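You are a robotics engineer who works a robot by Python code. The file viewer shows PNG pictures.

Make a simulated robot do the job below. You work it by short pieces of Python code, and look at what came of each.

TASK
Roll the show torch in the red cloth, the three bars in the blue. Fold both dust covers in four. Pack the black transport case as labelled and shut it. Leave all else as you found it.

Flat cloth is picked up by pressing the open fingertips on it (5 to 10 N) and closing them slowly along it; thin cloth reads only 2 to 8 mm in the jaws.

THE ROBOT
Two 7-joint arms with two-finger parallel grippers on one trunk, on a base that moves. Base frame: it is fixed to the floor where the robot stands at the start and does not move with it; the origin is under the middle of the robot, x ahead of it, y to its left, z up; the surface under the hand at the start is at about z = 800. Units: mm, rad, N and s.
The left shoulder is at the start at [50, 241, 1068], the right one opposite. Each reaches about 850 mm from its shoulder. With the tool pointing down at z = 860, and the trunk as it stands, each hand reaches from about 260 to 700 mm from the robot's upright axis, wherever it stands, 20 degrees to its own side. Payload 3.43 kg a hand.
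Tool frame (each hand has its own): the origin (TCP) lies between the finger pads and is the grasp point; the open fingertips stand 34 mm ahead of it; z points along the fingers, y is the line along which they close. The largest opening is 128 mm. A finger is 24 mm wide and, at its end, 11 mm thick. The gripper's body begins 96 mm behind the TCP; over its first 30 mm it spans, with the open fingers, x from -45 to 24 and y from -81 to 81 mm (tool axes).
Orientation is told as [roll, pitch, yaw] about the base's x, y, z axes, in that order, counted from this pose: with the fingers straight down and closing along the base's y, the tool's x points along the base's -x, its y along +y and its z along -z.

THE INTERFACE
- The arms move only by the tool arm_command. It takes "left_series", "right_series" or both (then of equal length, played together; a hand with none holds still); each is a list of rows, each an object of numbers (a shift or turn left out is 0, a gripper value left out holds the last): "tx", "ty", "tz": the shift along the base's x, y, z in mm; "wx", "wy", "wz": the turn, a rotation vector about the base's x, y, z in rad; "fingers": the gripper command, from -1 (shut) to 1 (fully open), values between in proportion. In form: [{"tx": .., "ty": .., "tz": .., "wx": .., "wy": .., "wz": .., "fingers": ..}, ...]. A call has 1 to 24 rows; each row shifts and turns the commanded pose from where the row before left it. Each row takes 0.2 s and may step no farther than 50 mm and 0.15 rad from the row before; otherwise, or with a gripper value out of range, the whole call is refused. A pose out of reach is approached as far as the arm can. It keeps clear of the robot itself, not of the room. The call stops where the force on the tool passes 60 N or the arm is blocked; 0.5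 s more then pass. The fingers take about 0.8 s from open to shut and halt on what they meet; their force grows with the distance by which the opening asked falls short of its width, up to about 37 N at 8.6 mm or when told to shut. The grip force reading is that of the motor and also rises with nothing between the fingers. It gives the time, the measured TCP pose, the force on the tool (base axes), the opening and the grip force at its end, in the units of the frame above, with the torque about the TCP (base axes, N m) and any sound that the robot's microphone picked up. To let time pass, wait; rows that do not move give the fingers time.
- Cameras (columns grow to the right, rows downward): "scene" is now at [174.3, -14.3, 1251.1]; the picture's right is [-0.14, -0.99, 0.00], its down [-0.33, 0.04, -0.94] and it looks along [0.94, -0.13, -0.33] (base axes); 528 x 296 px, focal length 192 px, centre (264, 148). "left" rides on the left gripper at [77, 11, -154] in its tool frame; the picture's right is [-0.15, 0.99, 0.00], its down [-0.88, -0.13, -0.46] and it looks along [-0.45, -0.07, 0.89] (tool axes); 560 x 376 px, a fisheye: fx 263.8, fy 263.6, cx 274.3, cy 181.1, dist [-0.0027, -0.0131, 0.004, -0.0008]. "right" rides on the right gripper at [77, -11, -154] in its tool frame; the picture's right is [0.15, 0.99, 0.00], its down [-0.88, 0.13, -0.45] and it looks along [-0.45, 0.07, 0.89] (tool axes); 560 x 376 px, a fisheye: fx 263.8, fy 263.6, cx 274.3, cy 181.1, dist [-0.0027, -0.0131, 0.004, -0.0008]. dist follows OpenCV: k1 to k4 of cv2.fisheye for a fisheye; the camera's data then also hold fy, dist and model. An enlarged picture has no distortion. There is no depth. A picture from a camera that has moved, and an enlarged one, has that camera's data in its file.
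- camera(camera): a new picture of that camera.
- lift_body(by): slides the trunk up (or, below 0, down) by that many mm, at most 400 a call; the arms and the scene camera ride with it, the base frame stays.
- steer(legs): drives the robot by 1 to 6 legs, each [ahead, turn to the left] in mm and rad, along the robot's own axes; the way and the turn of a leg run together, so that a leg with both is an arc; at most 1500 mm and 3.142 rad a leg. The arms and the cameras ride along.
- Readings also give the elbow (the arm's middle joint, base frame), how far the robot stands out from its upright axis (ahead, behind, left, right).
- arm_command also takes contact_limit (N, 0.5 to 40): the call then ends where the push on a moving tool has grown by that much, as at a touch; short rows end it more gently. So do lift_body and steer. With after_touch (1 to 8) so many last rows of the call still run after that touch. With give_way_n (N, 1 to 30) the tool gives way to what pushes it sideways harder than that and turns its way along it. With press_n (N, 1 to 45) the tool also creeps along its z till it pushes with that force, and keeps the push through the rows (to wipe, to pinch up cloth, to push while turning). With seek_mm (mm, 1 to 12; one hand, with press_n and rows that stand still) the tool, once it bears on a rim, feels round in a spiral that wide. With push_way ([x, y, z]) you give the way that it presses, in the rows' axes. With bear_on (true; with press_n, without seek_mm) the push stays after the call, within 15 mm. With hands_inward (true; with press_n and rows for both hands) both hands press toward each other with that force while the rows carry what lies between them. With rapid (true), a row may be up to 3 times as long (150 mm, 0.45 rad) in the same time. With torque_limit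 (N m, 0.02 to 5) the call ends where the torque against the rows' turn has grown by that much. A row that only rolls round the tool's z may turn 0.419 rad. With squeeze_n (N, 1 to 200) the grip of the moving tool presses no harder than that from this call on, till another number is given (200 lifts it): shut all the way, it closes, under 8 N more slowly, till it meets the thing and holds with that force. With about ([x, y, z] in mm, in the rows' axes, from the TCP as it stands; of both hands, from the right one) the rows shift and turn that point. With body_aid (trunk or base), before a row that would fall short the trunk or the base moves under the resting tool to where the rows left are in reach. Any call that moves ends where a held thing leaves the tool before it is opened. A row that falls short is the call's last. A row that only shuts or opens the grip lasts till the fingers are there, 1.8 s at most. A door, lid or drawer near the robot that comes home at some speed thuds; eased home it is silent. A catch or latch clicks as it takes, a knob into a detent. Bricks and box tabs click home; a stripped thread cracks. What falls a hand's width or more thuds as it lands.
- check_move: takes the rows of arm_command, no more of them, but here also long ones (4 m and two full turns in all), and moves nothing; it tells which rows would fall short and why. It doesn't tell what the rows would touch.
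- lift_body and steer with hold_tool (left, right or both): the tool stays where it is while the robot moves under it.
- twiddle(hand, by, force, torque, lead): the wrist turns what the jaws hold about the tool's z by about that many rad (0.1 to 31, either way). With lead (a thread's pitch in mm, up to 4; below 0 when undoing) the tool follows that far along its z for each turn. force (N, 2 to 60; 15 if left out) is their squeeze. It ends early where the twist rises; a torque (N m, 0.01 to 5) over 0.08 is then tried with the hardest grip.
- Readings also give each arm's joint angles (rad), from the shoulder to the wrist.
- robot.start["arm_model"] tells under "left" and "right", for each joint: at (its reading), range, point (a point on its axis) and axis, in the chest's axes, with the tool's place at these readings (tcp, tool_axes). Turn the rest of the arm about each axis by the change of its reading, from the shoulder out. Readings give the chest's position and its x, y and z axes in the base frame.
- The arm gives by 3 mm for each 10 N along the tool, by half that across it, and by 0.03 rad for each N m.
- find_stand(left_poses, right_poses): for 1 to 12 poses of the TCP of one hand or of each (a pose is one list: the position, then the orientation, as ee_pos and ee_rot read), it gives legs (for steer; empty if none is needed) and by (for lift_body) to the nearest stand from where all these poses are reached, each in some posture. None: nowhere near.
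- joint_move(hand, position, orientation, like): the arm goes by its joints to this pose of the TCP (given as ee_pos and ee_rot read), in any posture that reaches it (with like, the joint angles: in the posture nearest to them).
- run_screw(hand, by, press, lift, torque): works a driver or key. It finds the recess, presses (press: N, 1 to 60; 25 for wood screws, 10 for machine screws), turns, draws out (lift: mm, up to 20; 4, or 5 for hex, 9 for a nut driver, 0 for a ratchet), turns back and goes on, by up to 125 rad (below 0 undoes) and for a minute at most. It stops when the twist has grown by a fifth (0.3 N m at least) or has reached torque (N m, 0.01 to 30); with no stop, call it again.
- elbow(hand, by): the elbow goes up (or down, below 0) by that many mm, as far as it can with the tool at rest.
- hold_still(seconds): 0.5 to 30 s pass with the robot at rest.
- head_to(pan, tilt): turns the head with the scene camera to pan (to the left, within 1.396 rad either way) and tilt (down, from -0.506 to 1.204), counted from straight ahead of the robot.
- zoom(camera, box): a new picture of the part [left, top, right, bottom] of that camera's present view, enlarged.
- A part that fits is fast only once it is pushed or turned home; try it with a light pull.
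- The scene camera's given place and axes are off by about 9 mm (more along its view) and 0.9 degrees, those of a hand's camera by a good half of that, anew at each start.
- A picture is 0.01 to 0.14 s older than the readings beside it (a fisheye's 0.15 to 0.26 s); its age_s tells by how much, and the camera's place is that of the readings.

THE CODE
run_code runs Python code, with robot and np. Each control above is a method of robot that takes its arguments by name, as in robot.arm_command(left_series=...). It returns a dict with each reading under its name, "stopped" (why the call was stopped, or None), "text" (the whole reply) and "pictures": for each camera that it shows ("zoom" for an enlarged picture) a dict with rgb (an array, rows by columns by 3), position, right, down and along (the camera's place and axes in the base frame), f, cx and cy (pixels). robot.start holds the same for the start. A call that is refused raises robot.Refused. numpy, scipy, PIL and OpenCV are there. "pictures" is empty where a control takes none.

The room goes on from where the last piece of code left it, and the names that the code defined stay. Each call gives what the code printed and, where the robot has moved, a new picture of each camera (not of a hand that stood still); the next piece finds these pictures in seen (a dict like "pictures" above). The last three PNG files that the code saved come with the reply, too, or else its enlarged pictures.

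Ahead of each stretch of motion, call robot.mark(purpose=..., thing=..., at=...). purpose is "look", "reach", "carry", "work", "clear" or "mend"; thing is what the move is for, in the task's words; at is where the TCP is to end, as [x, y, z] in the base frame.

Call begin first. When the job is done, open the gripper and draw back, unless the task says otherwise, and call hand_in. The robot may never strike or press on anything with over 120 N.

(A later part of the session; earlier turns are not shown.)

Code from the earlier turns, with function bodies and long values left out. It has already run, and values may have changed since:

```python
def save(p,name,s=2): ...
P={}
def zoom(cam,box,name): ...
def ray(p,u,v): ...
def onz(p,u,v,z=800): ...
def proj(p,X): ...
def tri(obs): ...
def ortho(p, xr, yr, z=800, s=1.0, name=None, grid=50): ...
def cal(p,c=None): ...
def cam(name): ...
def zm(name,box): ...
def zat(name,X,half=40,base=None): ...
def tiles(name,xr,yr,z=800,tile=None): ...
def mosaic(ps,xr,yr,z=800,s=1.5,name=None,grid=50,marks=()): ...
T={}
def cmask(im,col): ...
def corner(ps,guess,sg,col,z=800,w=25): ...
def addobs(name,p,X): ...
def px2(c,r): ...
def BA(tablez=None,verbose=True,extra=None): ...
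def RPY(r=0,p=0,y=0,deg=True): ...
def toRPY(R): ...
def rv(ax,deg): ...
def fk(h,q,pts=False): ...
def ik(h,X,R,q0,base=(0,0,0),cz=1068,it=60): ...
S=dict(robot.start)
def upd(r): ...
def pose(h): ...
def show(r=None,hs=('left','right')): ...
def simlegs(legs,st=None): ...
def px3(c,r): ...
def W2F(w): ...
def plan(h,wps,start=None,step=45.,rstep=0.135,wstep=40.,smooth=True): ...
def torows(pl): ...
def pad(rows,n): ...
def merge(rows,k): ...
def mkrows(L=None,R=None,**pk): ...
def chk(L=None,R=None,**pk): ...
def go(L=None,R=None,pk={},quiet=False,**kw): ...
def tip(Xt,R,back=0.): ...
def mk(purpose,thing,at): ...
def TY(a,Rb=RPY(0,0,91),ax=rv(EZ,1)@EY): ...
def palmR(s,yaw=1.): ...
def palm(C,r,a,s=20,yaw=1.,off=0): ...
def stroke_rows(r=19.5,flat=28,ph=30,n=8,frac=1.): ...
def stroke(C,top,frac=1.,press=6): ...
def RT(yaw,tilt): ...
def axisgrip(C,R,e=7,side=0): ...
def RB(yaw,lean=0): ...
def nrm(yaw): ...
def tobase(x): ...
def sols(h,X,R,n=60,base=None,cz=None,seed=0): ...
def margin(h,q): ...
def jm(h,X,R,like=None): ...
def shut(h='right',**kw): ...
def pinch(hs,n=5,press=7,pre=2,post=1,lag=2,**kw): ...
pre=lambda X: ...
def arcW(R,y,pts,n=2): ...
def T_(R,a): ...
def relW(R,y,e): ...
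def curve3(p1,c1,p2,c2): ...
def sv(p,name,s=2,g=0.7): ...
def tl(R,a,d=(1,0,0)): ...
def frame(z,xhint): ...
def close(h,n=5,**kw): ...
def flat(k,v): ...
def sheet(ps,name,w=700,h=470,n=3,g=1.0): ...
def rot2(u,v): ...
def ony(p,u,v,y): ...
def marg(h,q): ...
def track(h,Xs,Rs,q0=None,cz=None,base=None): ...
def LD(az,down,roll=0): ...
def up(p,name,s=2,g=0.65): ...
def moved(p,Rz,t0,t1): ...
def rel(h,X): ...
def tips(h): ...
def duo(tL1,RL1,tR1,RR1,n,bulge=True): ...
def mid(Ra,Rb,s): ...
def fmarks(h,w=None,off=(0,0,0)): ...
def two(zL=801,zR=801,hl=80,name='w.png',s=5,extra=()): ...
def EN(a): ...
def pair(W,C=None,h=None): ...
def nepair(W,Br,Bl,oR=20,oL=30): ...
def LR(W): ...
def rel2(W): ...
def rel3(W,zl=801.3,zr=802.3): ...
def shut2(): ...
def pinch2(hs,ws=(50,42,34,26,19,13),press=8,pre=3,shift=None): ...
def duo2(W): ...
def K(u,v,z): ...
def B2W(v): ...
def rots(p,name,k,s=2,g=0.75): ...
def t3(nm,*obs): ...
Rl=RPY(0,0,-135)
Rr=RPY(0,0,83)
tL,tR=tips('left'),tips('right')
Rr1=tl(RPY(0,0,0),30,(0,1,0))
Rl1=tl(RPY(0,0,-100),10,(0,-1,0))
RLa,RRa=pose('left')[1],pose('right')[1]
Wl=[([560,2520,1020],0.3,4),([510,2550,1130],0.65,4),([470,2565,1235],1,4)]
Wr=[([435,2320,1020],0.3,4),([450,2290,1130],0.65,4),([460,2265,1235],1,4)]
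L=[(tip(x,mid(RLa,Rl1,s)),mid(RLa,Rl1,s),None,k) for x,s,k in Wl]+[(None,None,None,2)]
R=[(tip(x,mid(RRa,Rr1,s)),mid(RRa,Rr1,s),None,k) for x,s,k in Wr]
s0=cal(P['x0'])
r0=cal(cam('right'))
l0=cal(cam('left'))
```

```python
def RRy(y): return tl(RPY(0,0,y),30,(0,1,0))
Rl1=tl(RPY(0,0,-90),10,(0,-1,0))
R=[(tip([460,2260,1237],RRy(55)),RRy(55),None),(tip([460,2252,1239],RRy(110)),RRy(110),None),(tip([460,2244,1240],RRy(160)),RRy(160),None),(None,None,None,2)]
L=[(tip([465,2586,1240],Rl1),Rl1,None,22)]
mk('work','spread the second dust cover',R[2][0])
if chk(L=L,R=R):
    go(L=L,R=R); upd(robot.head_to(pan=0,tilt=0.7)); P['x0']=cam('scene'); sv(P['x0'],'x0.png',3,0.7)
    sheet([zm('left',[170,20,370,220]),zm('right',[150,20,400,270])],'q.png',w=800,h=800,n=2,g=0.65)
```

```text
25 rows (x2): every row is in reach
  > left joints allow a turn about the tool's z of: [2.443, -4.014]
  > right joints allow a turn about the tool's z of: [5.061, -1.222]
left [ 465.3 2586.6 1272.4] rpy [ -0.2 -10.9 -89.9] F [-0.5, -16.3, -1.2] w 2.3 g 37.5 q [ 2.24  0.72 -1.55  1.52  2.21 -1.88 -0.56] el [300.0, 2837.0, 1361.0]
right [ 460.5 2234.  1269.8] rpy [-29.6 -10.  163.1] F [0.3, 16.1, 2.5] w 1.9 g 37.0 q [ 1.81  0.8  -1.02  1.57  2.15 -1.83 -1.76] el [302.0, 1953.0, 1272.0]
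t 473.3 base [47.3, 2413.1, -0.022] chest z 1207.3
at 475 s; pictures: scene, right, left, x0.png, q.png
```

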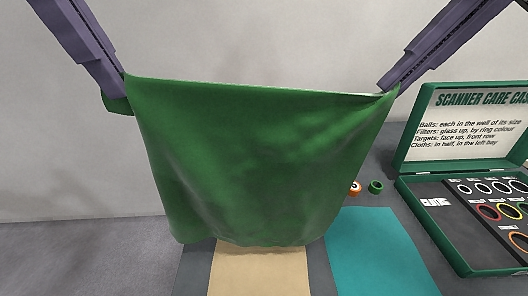

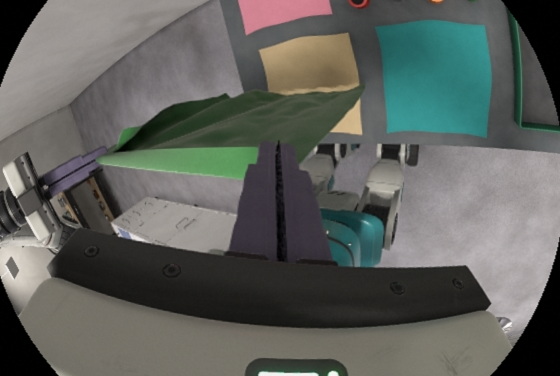

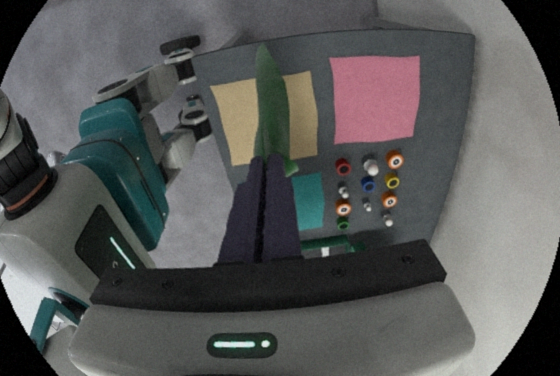

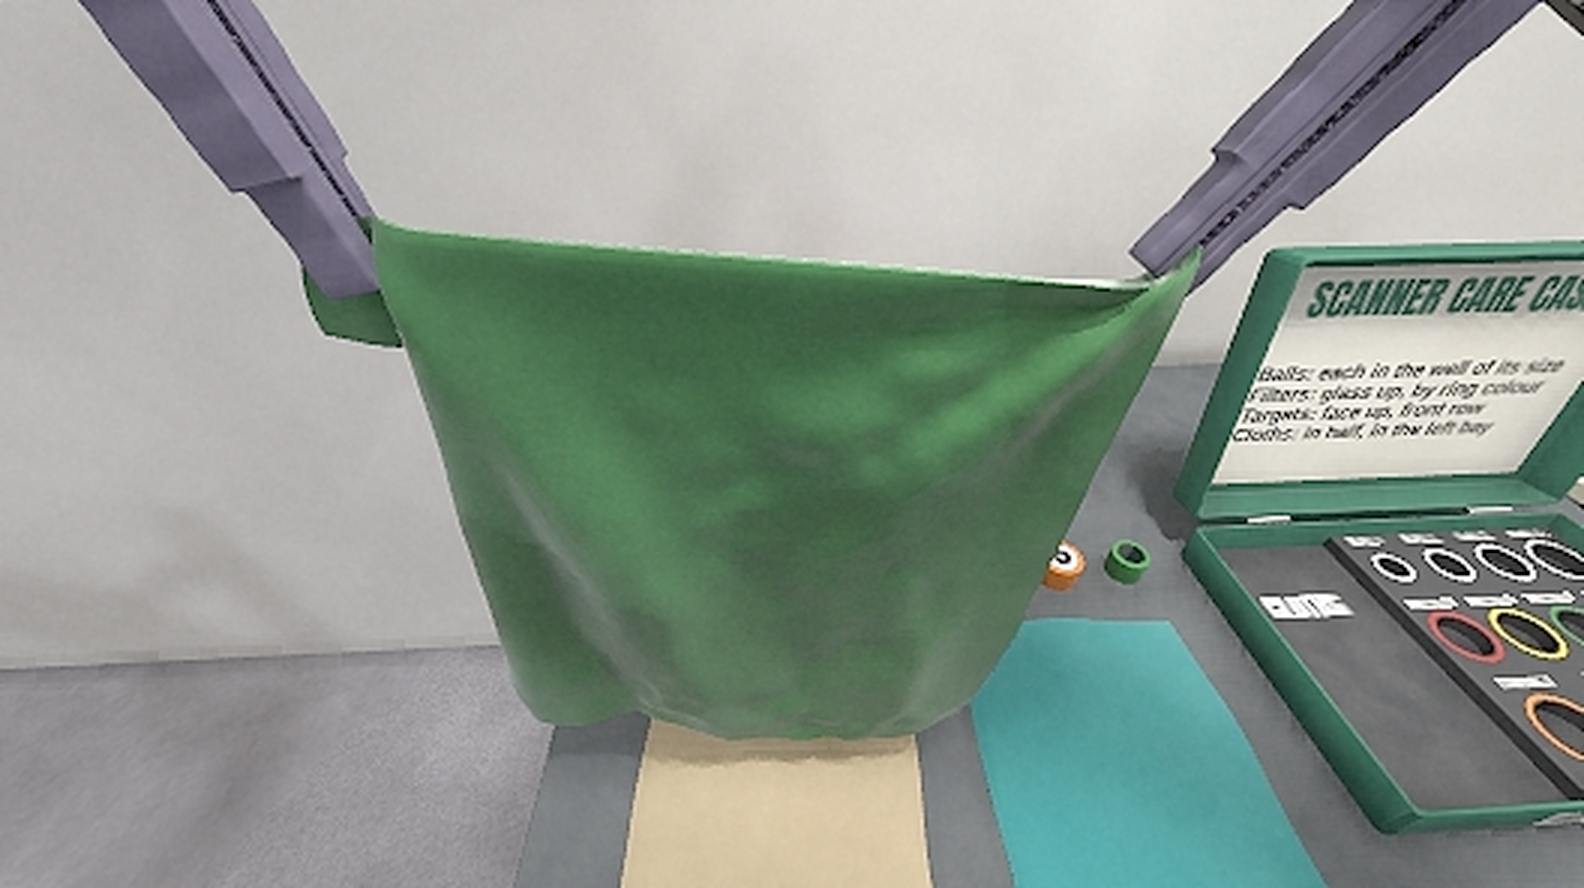

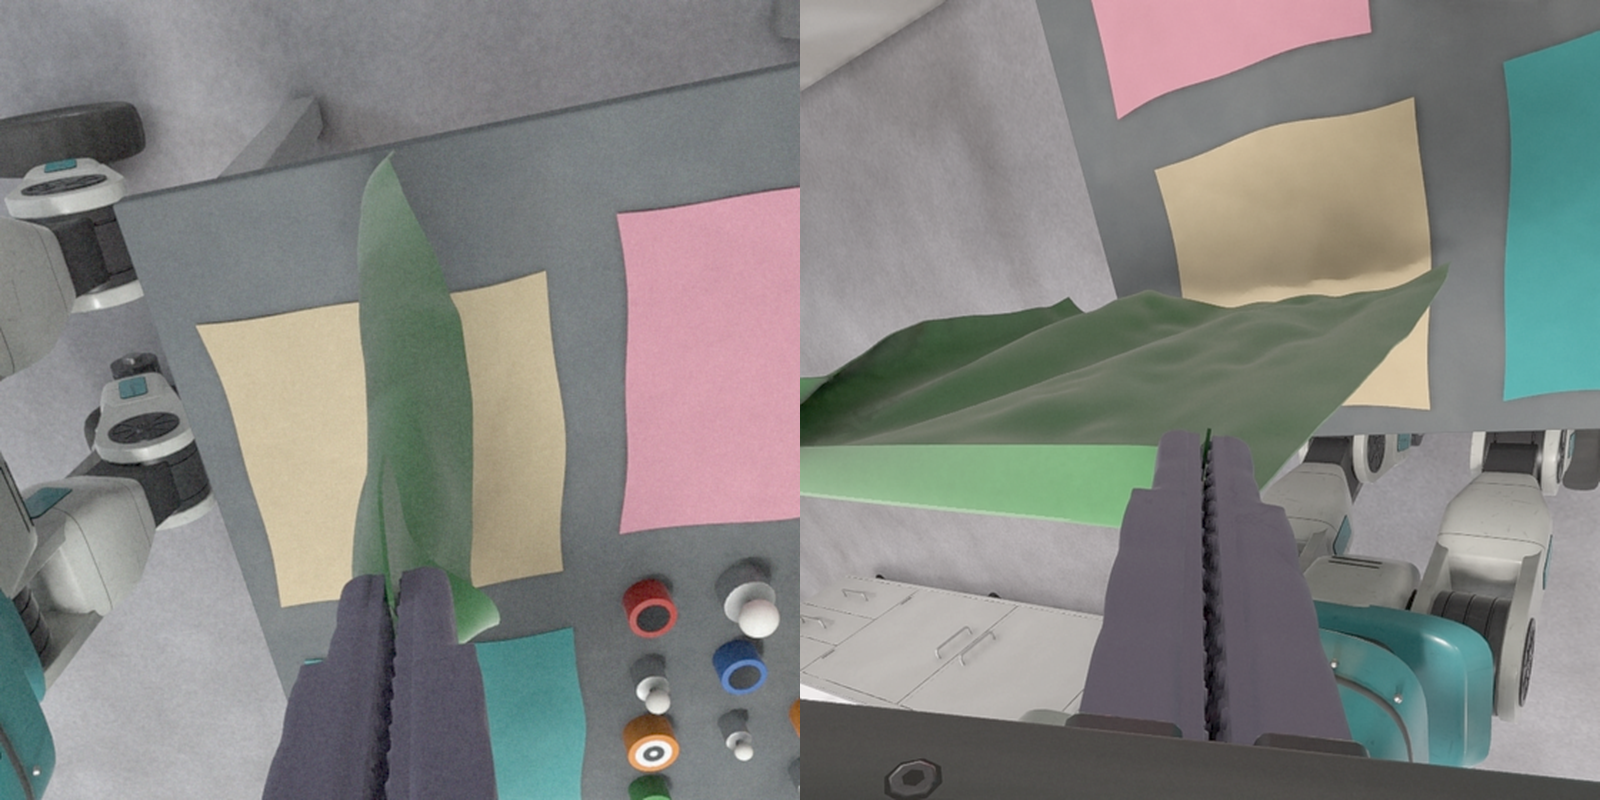

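```python
show()
ps=[cam('scene'),cam('left'),cam('right')]
sheet(ps,'a.png')
print(S['stands out'],S['trunk travel left (down, up)'])
```

```text
left [ 465.2 2586.5 1272.5] rpy [ -0.2 -10.9 -89.9] F [-0.5, -16.4, -1.1] w 2.3 g 37.4 q [ 2.24  0.72 -1.55  1.52  2.21 -1.88 -0.56] el [300.0, 2837.0, 1361.0]
right [ 460.3 2233.9 1269.8] rpy [-29.6 -10.  163.1] F [0.4, 16.1, 2.5] w 1.9 g 37.2 q [ 1.81  0.8  -1.02  1.57  2.15 -1.83 -1.76] el [302.0, 1953.0, 1272.0]
t 474.5 base [47.3, 2413.1, -0.022] chest z 1207.4
[520.0, 280.0, 500.0, 530.0] [-378.0, 23.0]
at 475 s; pictures: none, as the robot has not moved
```

View a.png

```text
The path a.png is not an absolute path, it should start with `/`. Maybe you meant /a.png?
```

```python
import os
print(os.getcwd())
sheet(ps,'a.png',w=900,h=600,n=2,g=0.75)
```

```text
/workdir/runs/start0
at 475 s; pictures: a.png
```

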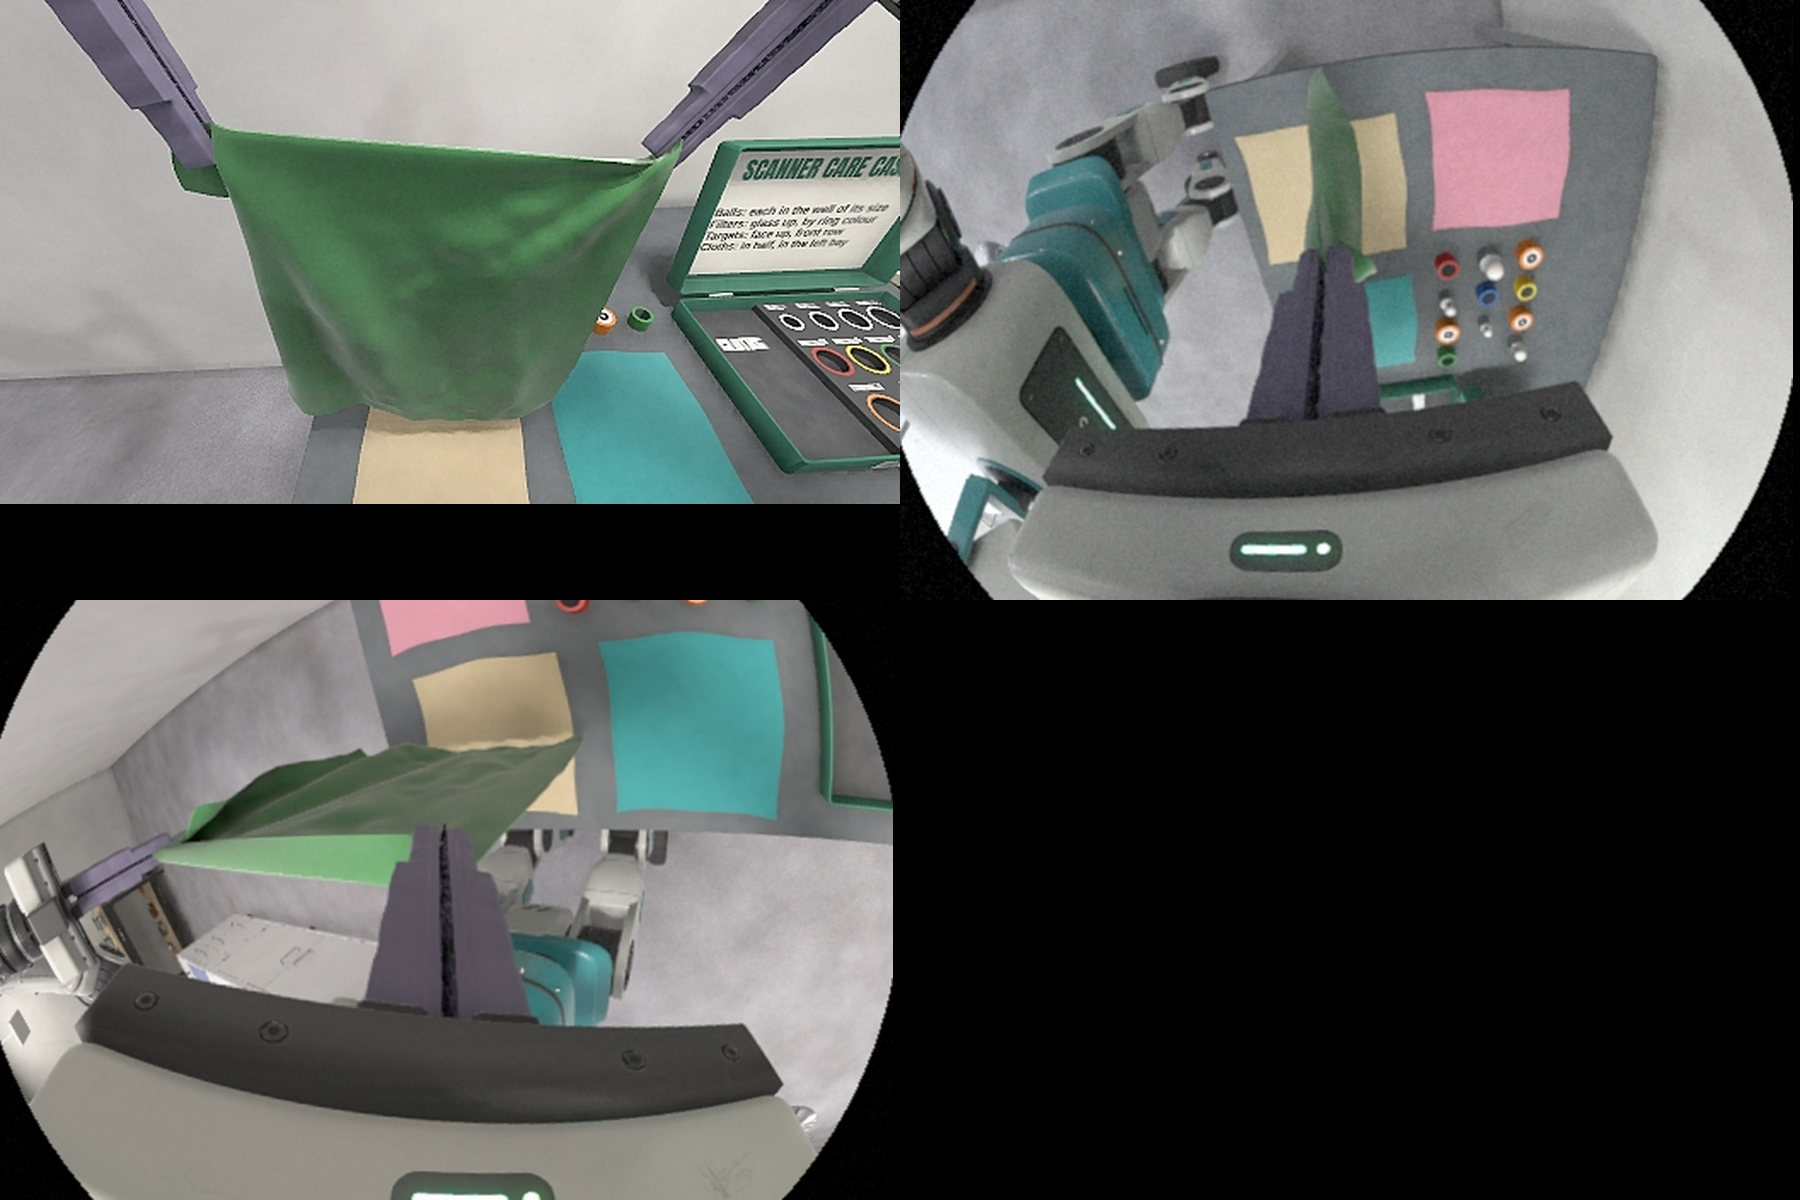

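```python
pr=cam('right'); pl=cam('left')
mosaic([pr],(-1200,1200),(1200,4200),z=0,s=0.35,name='a.png',grid=200)
mosaic([pl],(-1200,1200),(1200,4200),z=0,s=0.35,name='b.png',grid=200)
p=zm('right',[10,170,260,340]); sv(p,'c.png',s=2)
```

```text
at 475 s; pictures: a.png, b.png, c.png
```

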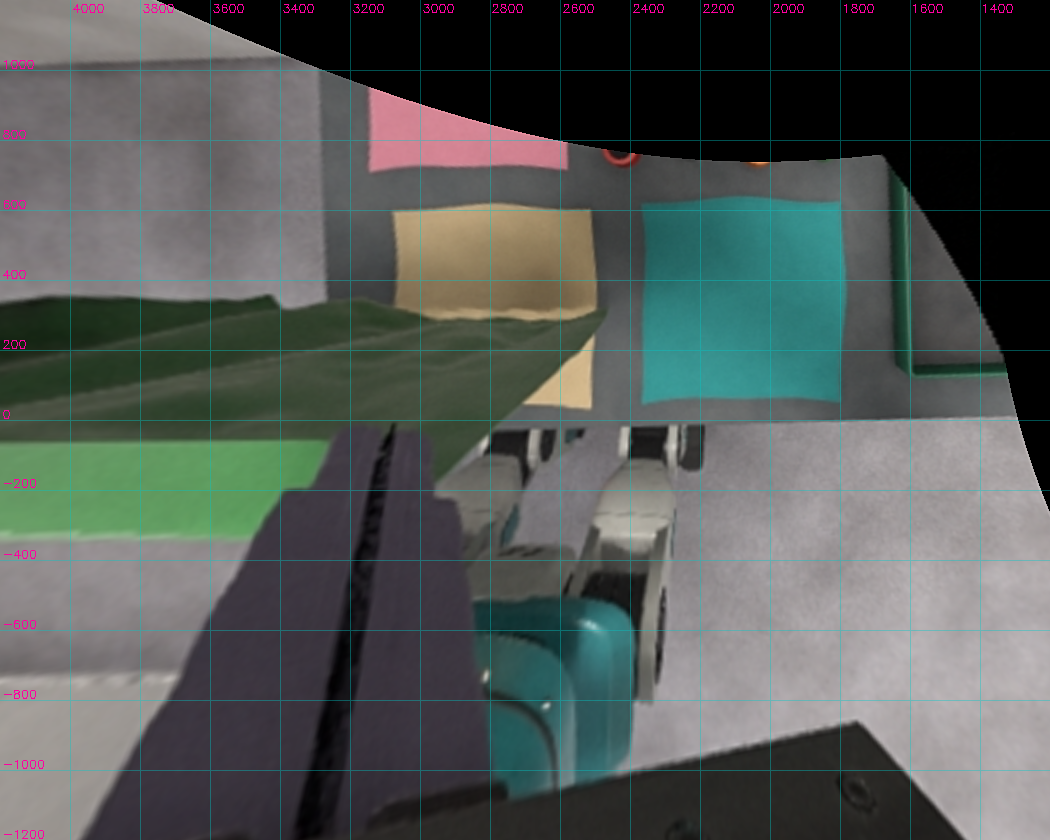

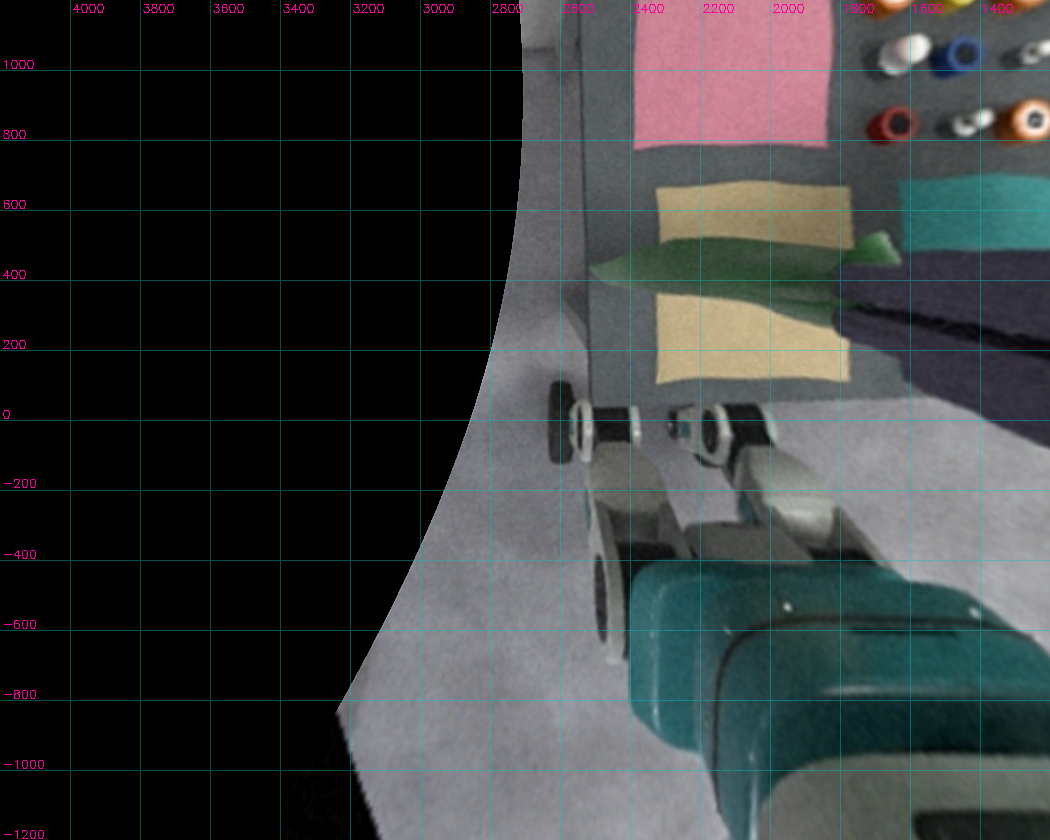

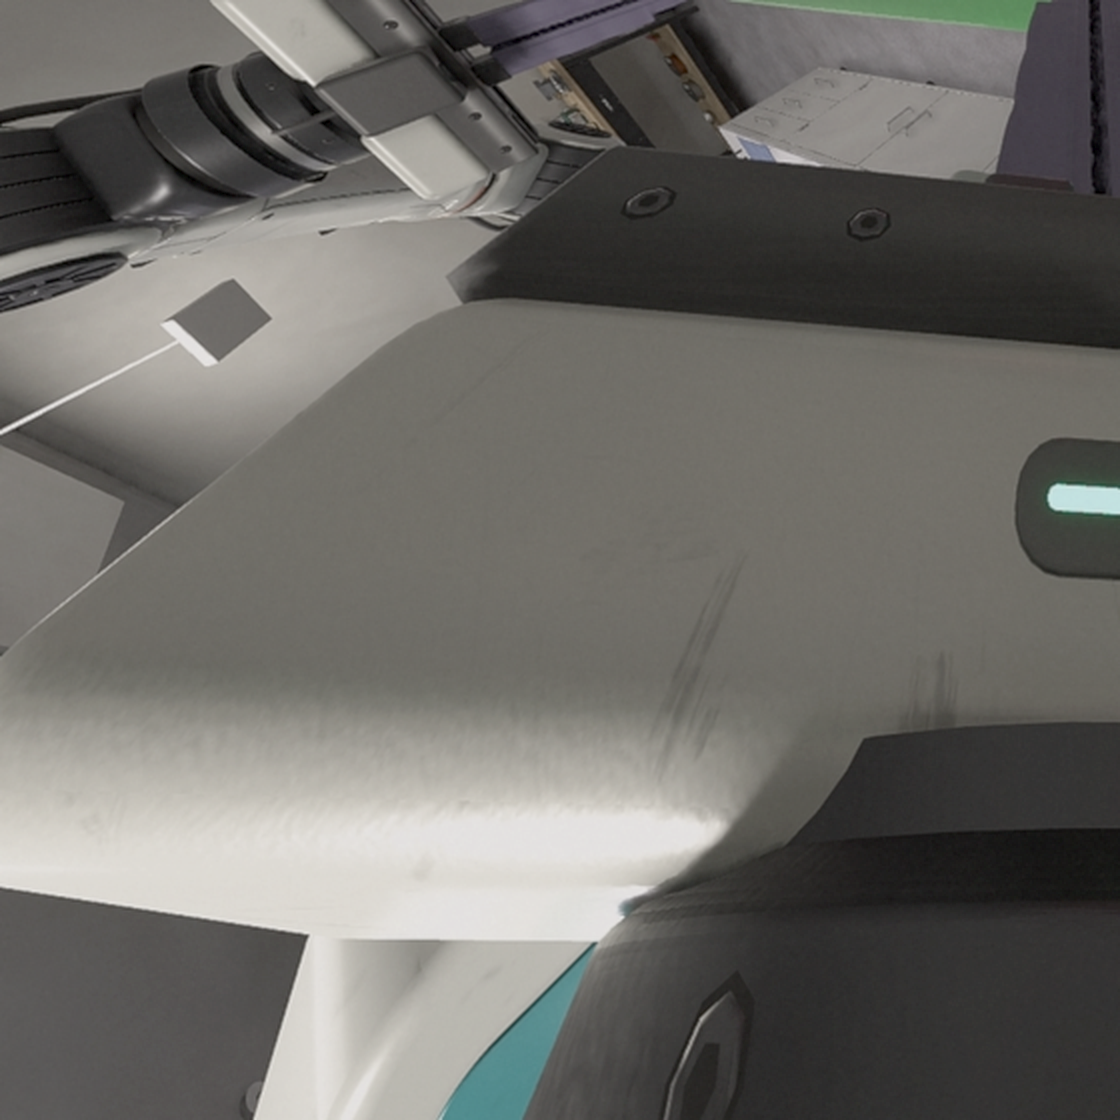

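```python
legs=[[-290,-1.549],[1440,0],[370,1.571]]
print(simlegs(legs[:1]),simlegs(legs[:2]),simlegs(legs))
XL,RL=pose('left'); XR,RR=pose('right')
mk('carry','second dust cover',[510,1100,1272])
go(L=[(XL+[0,-8,3],RL,None,2)],R=[(XR+[0,8,3],RR,None,2)])
r=upd(robot.steer(legs=legs[:2])); show(r)
```

```text
[-1.35799102e+02  2.60031039e+03 -1.57100000e+00] [-136.09239117 1160.31041596   -1.571     ] [ 99.42638179 924.74366925   0.        ]
  > left joints allow a turn about the tool's z of: [2.443, -4.014]
  > right joints allow a turn about the tool's z of: [5.236, -1.222]
left [ 465.2 2582.6 1275.1] rpy [ -0.2 -10.3 -89.7] F [-0.9, -5.6, -1.8] w 2.3 g 37.8 q [ 2.25  0.7  -1.55  1.51  2.21 -1.89 -0.55] el [303.0, 2832.0, 1363.0]
right [ 461.1 2237.7 1272.3] rpy [-28.8  -9.7 162.8] F [-0.3, 5.6, 1.9] w 1.9 g 37.2 q [ 1.83  0.78 -1.02  1.56  2.14 -1.84 -1.74] el [305.0, 1957.0, 1276.0]
t 476.3 base [47.3, 2413.1, -0.022] chest z 1207.4
  > cut short: leg 1
left [  22.2  704.3 1274.5] rpy [  -0.4  -10.5 -179.3] F [-4.6, 0.6, -0.6] w 2.3 g 36.9 q [ 2.24  0.71 -1.55  1.51  2.21 -1.89 -0.56] el [271.0, 870.0, 1363.0]
right [-323.4  707.5 1272.1] rpy [-28.8  -9.6  73.2] F [6.3, 1.6, 1.2] w 1.9 g 37.2 q [ 1.83  0.78 -1.02  1.57  2.14 -1.84 -1.74] el [-605.0, 863.0, 1276.0]
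t 487.2 base [-149.7, 1123.8, -1.595] chest z 1207.3
at 487 s; pictures: scene, right, left
```

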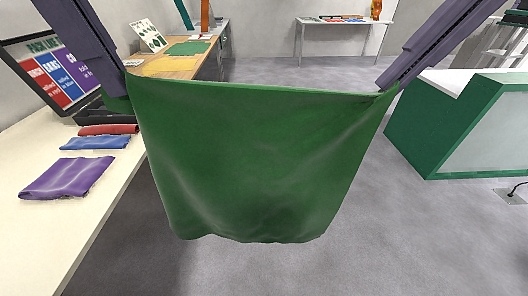

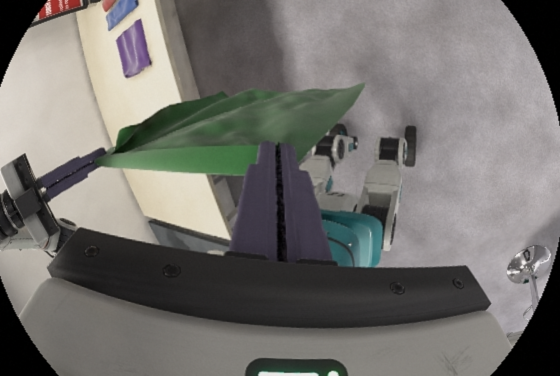

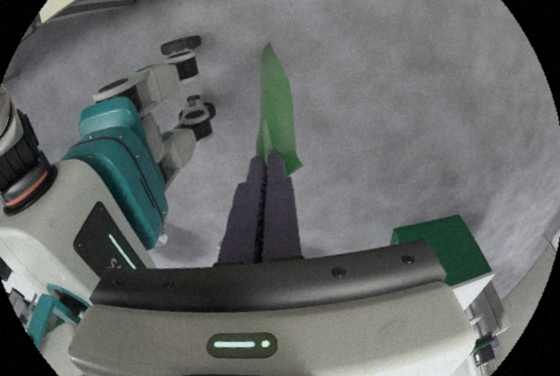

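```python
a=zm('scene',[0,30,140,130]); b=zm('scene',[130,10,240,85]); c=zm('scene',[0,110,160,210])
sheet([a,b,c],'a.png',w=900,h=620,n=2)
print(r['text'])
```

```text
clock: 487.2
left_ee_pos: [22.2, 704.3, 1274.5]
left_ee_rot: [-0.007, -0.183, -3.129]
left_force: [-4.6, 0.6, -0.6]
left_torque: [-0.17, 0.28, 0.01]
left_width: 2.3
left_grip_force: 36.9
left_joint angles: [2.243, 0.709, -1.546, 1.511, 2.21, -1.888, -0.555]
left_elbow: [271.0, 870.0, 1363.0]
right_ee_pos: [-323.4, 707.5, 1272.1]
right_ee_rot: [-0.503, -0.168, 1.278]
right_force: [6.3, 1.6, 1.2]
right_torque: [-0.45, -0.12, -0.34]
right_width: 1.9
right_grip_force: 37.2
right_joint angles: [1.826, 0.785, -1.021, 1.569, 2.136, -1.845, -1.742]
right_elbow: [-605.0, 863.0, 1276.0]
trunk travel left (down, up): [-379.0, 22.0]
robot x, y, heading: [-149.7, 1123.8, -1.595]
stands out: [520.0, 280.0, 490.0, 520.0]
chest position: [-150.7, 1122.3, 1207.3]
chest axes: [[-0.0229, -0.9997, -0.0013], [0.9997, -0.0229, 0.0], [0.0, -0.0013, 1.0]]
head pan, tilt: [-0.002, 0.7]
cut short: leg 1
at 490 s; pictures: a.png
```

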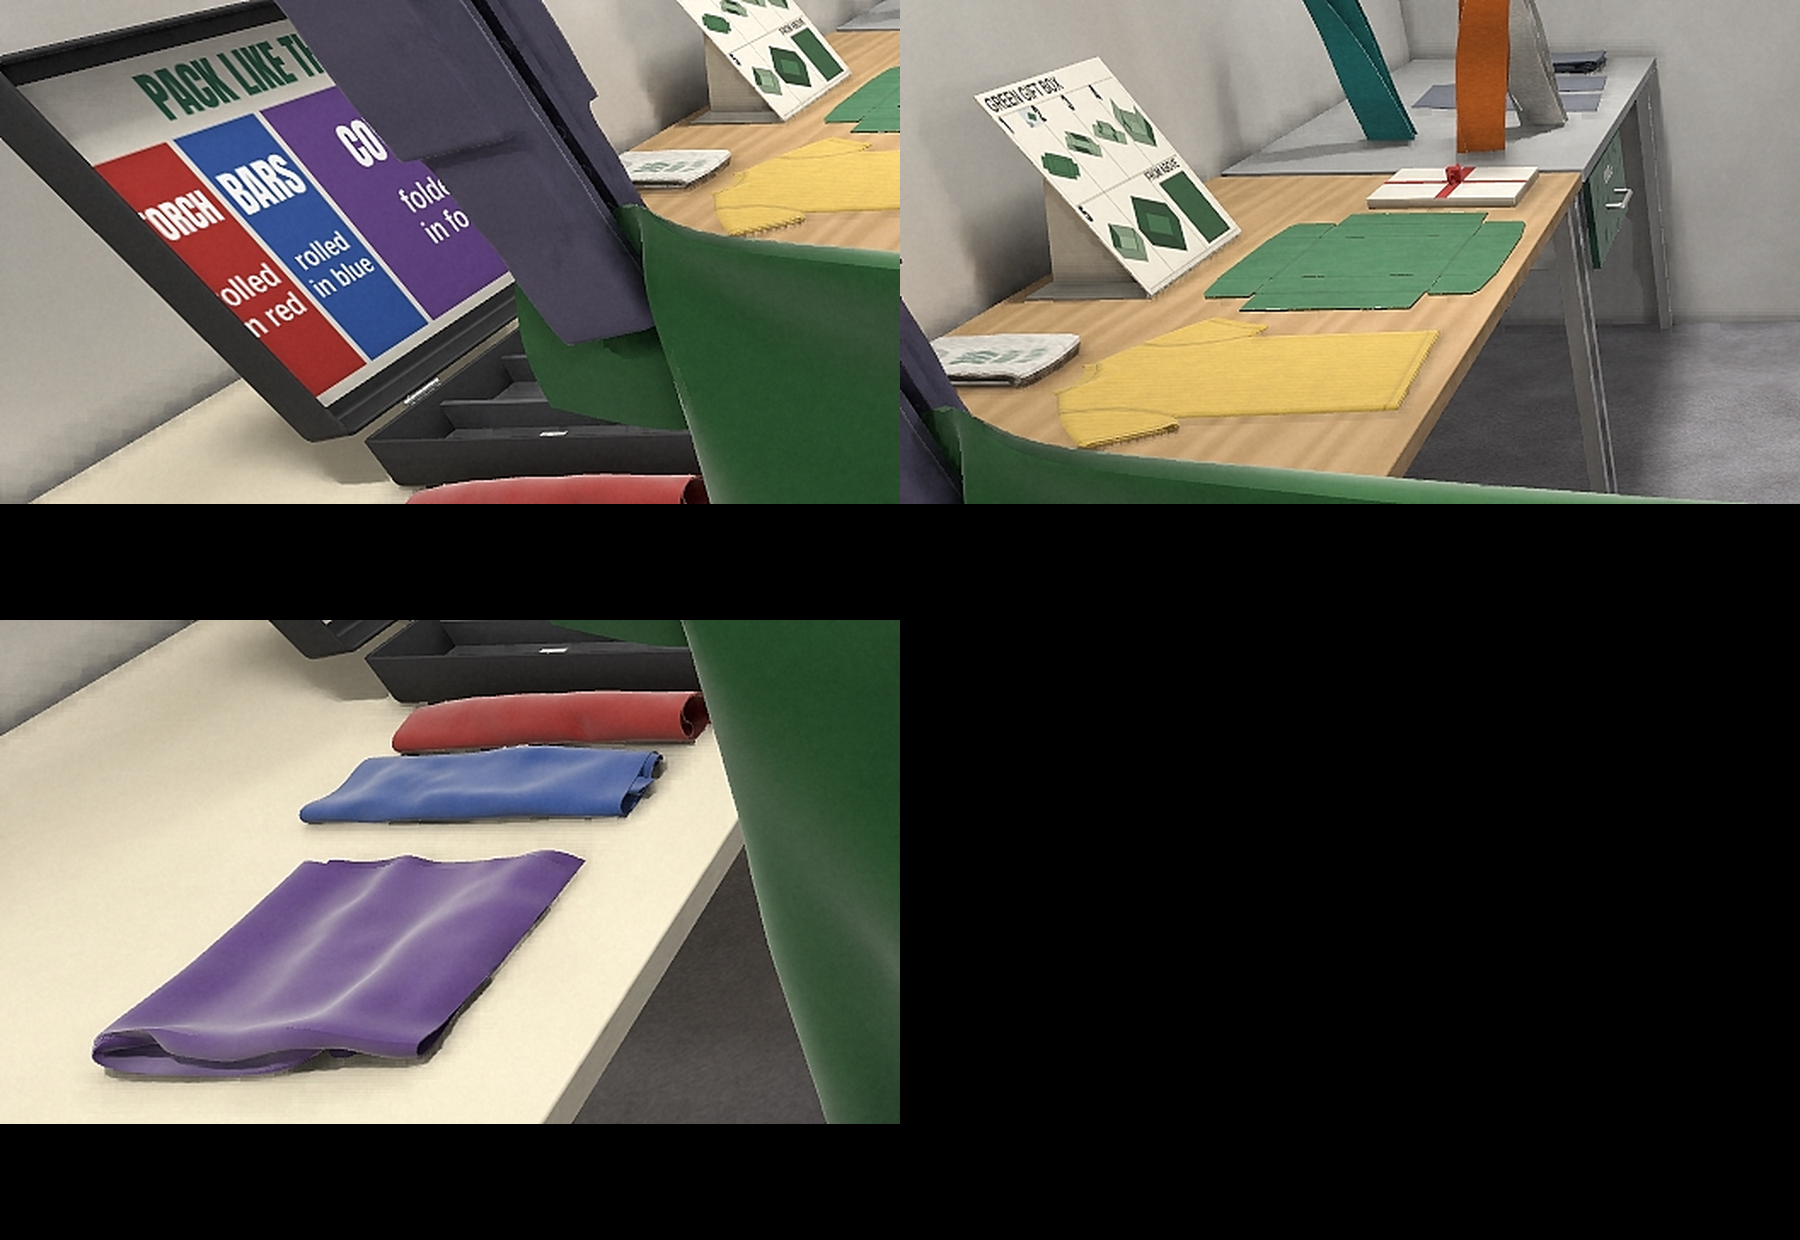

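```python
legs=[[392,1.595]]
print(simlegs(legs))
mk('carry','second dust cover',[510,873,1272])
r=upd(robot.steer(legs=legs)); show(r)
sc=cam('scene')
a=zat('scene',tips('left'),32,sc); b=zat('scene',tips('right'),32,sc); c=zat('left',tips('left'),60); d=zat('right',tips('right'),70)
sheet([a,b,c,d],'a.png',w=900,h=620,n=2,g=0.65)
```

```text
[ 95.99604095 872.08406673   0.        ]
  > cut short: leg 1
left [ 513.9 1051.3 1275.2] rpy [ -0.4 -10.7 -87.7] F [0.0, -2.5, -0.6] w 2.3 g 36.4 q [ 2.24  0.71 -1.54  1.51  2.21 -1.89 -0.56] el [343.0, 1296.0, 1362.0]
right [ 521.2  708.1 1272.6] rpy [-29.1  -9.3 165.4] F [0.0, 4.4, 2.9] w 1.9 g 37.0 q [ 1.82  0.78 -1.02  1.57  2.13 -1.84 -1.75] el [376.0, 421.0, 1275.0]
t 494.4 base [99.7, 864.5, 0.006] chest z 1207.3
at 495 s; pictures: scene, right, left, a.png
```

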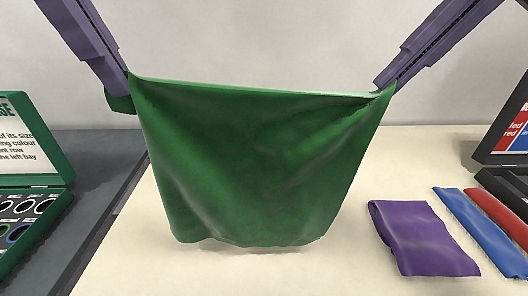

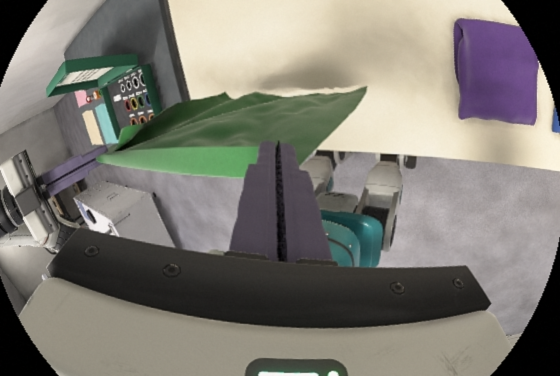

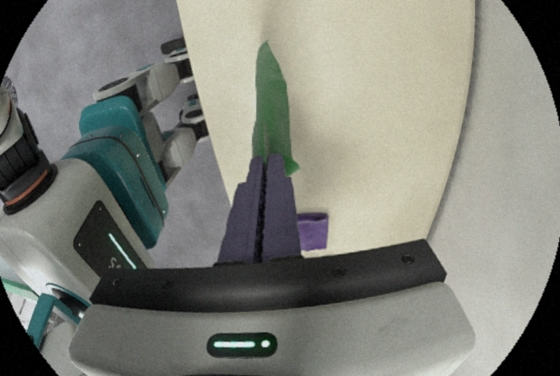

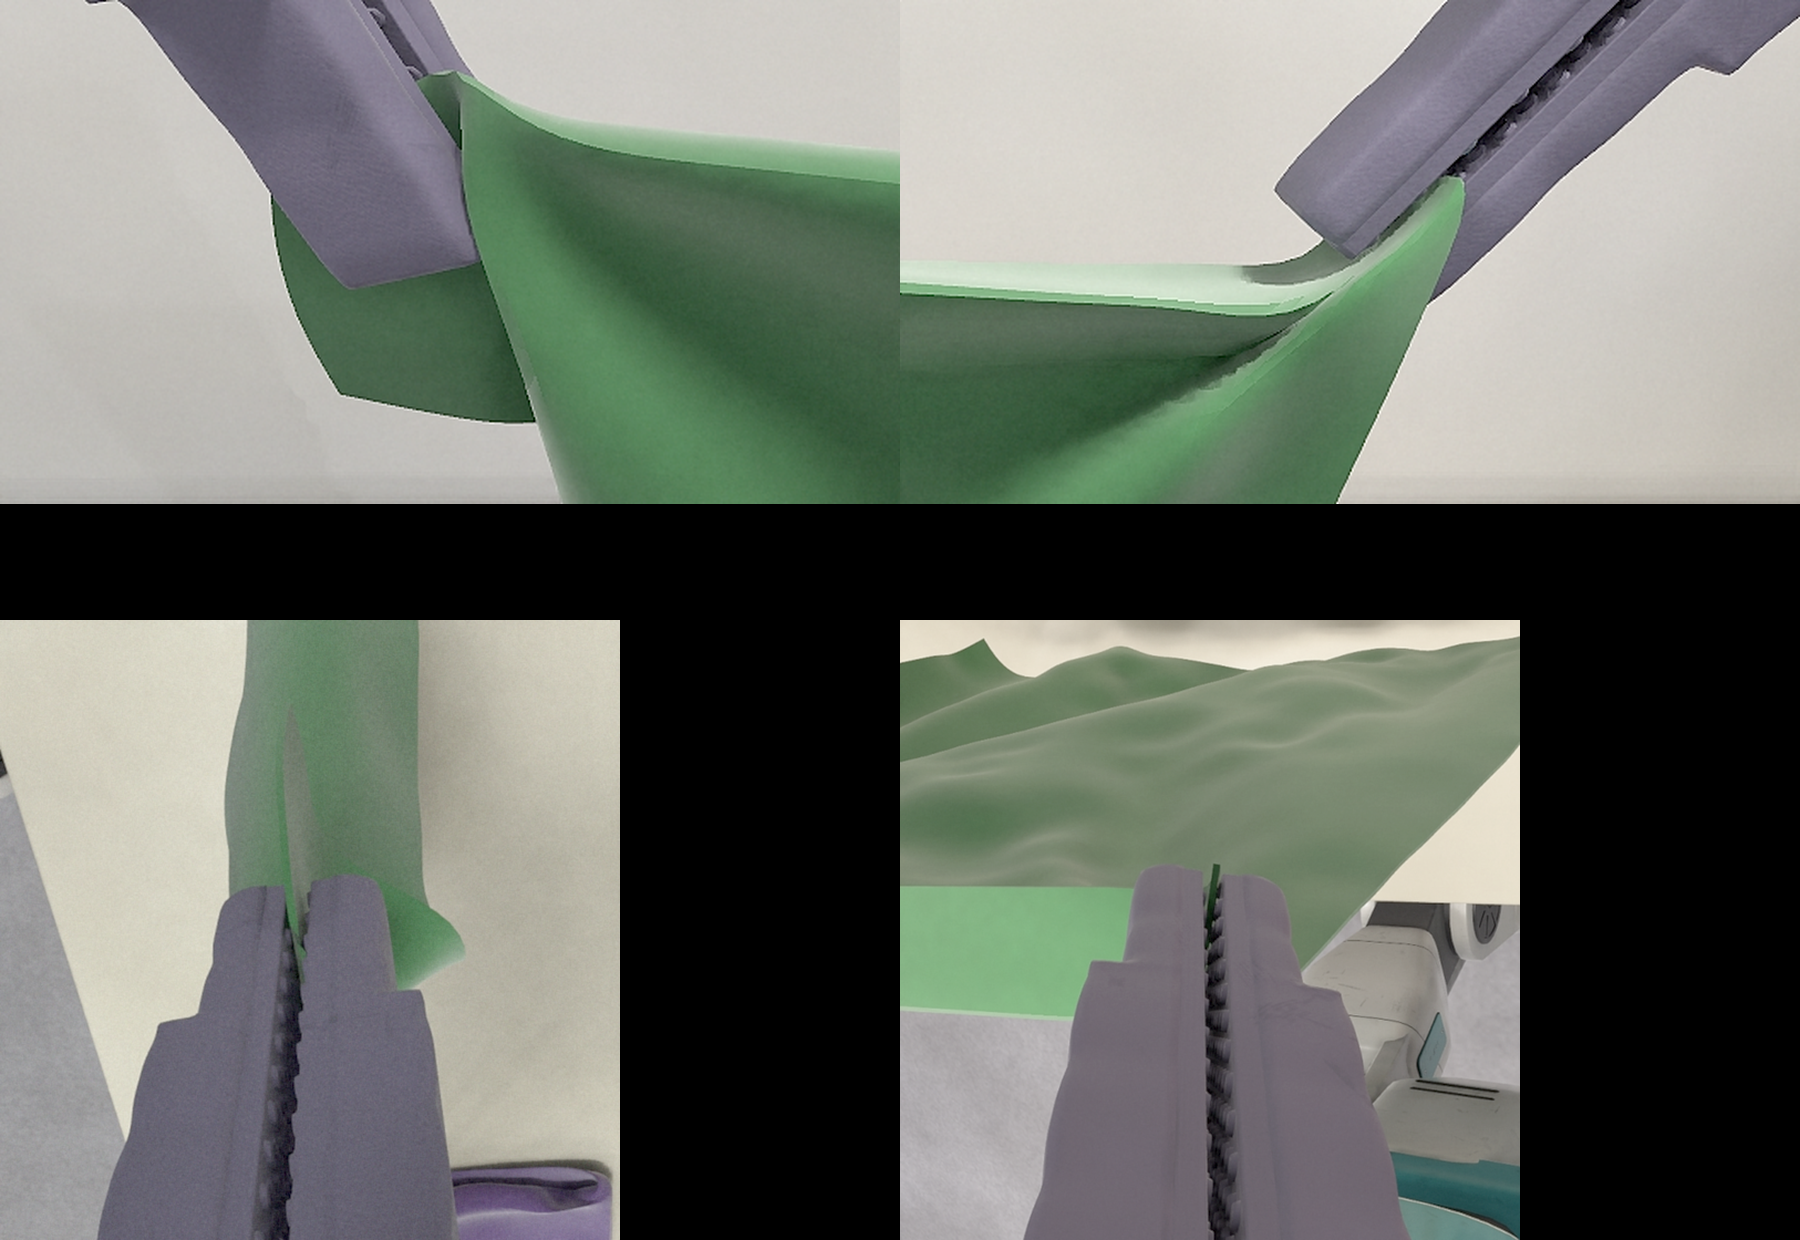

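```python
sc=cam('scene'); pr=cam('right'); pl=cam('left')
a=zm('scene',[150,190,350,290]); b=zm('right',[130,60,390,180]); c=zm('left',[220,20,330,130])
for p in (a,b,c): print(p['rgb'].shape)
sv(a,'a.png',s=2); sv(b,'b.png',s=2); sv(c,'c.png',s=1)
print(tips('left'),tips('right'))
```

```text
(296, 528, 3)
(560, 560, 3)
(560, 560, 3)
[ 513.91367078 1044.97468132 1241.79356115] [ 520.72830224  725.31226499 1243.28250633]
at 496 s; pictures: a.png, b.png, c.png
```

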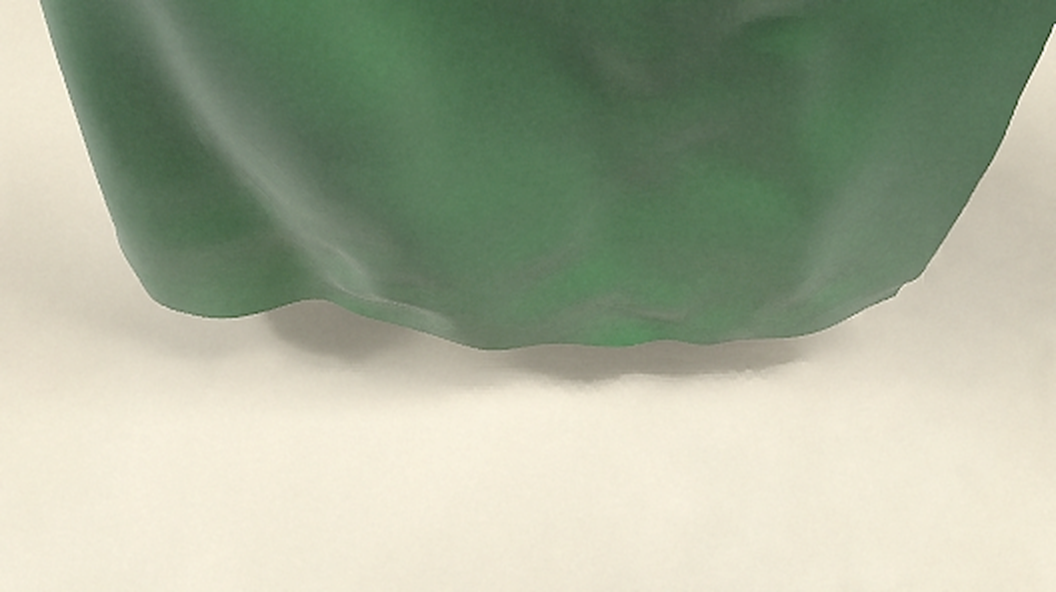

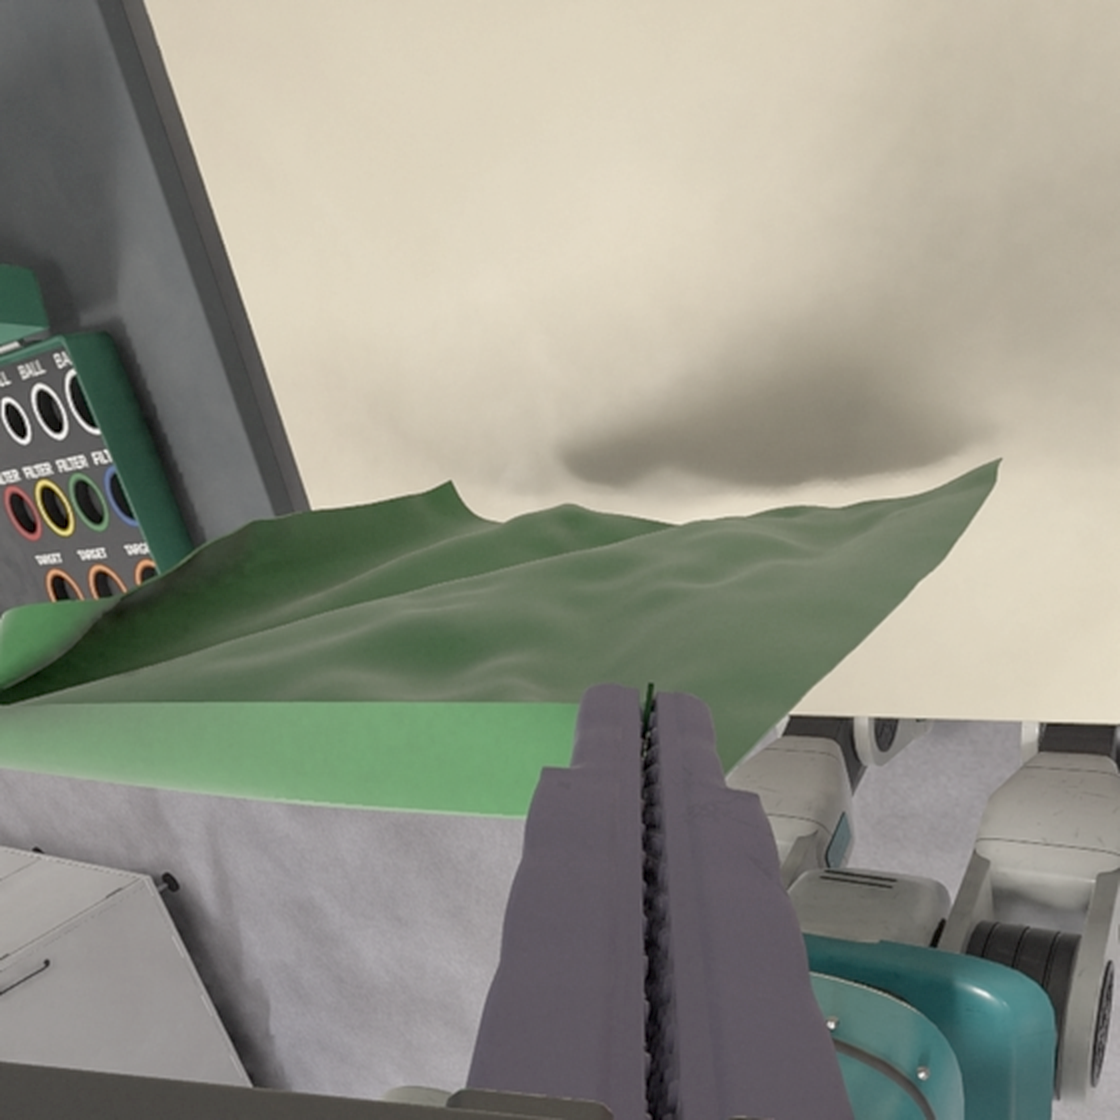

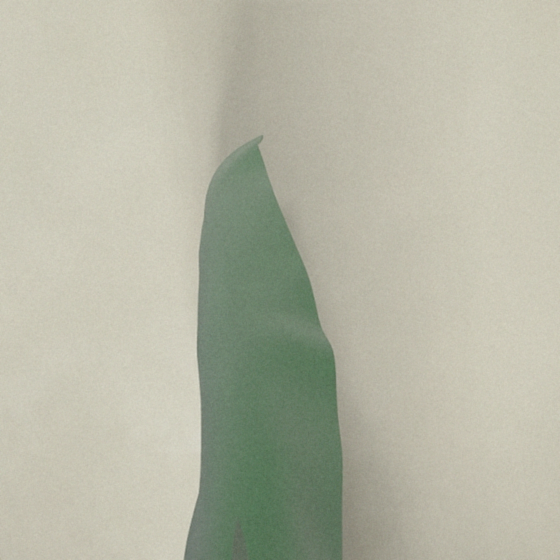

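```python
print(tri([(a,922/2,275/2),(b,500,229)]), tri([(b,451/2,481/2),(c,262,136)]))
print(curve3(a,[(245,174),(310,173),(390,168),(110,159)],b,[(226,241),(248,261),(285,252),(340,262),(410,253),(450,249),(500,229)]))
XL,RL0=pose('left'); XR,RR0=pose('right'); tL=tips('left'); tR=tips('right')
def lay(W):
    "W: (x of left tip, z, lean forward, rows[,width])"
    L=[];R=[]
    for w in W:
        A=tl(RL0,w[2]); B=tl(RR0,w[2]*0.9); wd=w[4] if len(w)>4 else None
        L.append((tip([w[0],tL[1],w[1]],A),A,wd,w[3])); R.append((tip([w[0]+8,tR[1]+1,w[1]+2],B),B,wd,w[3]))
    return L,R
W=[(400,1236,0,3),(370,1215,0,2),(385,1180,0,2),(560,1010,8,6),(735,845,26,7),(775,812,30,3)]
L,R=lay(W); chk(L,R)
```

```text
(array([507.27465553, 722.43238972, 862.95759432]), [11.4, 11.4]) (array([ 523.849239  , 1087.44481621,  876.96852297]), [2.6, 2.6])
[(array([481.00334912, 925.67686528, 823.39898816]), [0.6, 0.6]), (array([484.83601355, 860.39684554, 816.46371092]), [0.1, 0.1]), (array([493.69184019, 777.68778893, 808.31850454]), [0.3, 0.3]), (array([ 492.72807679, 1062.69473227,  827.58558265]), [0.3, 0.3])]
23 rows (x1): every row is in reach
at 496 s; pictures: scene
```

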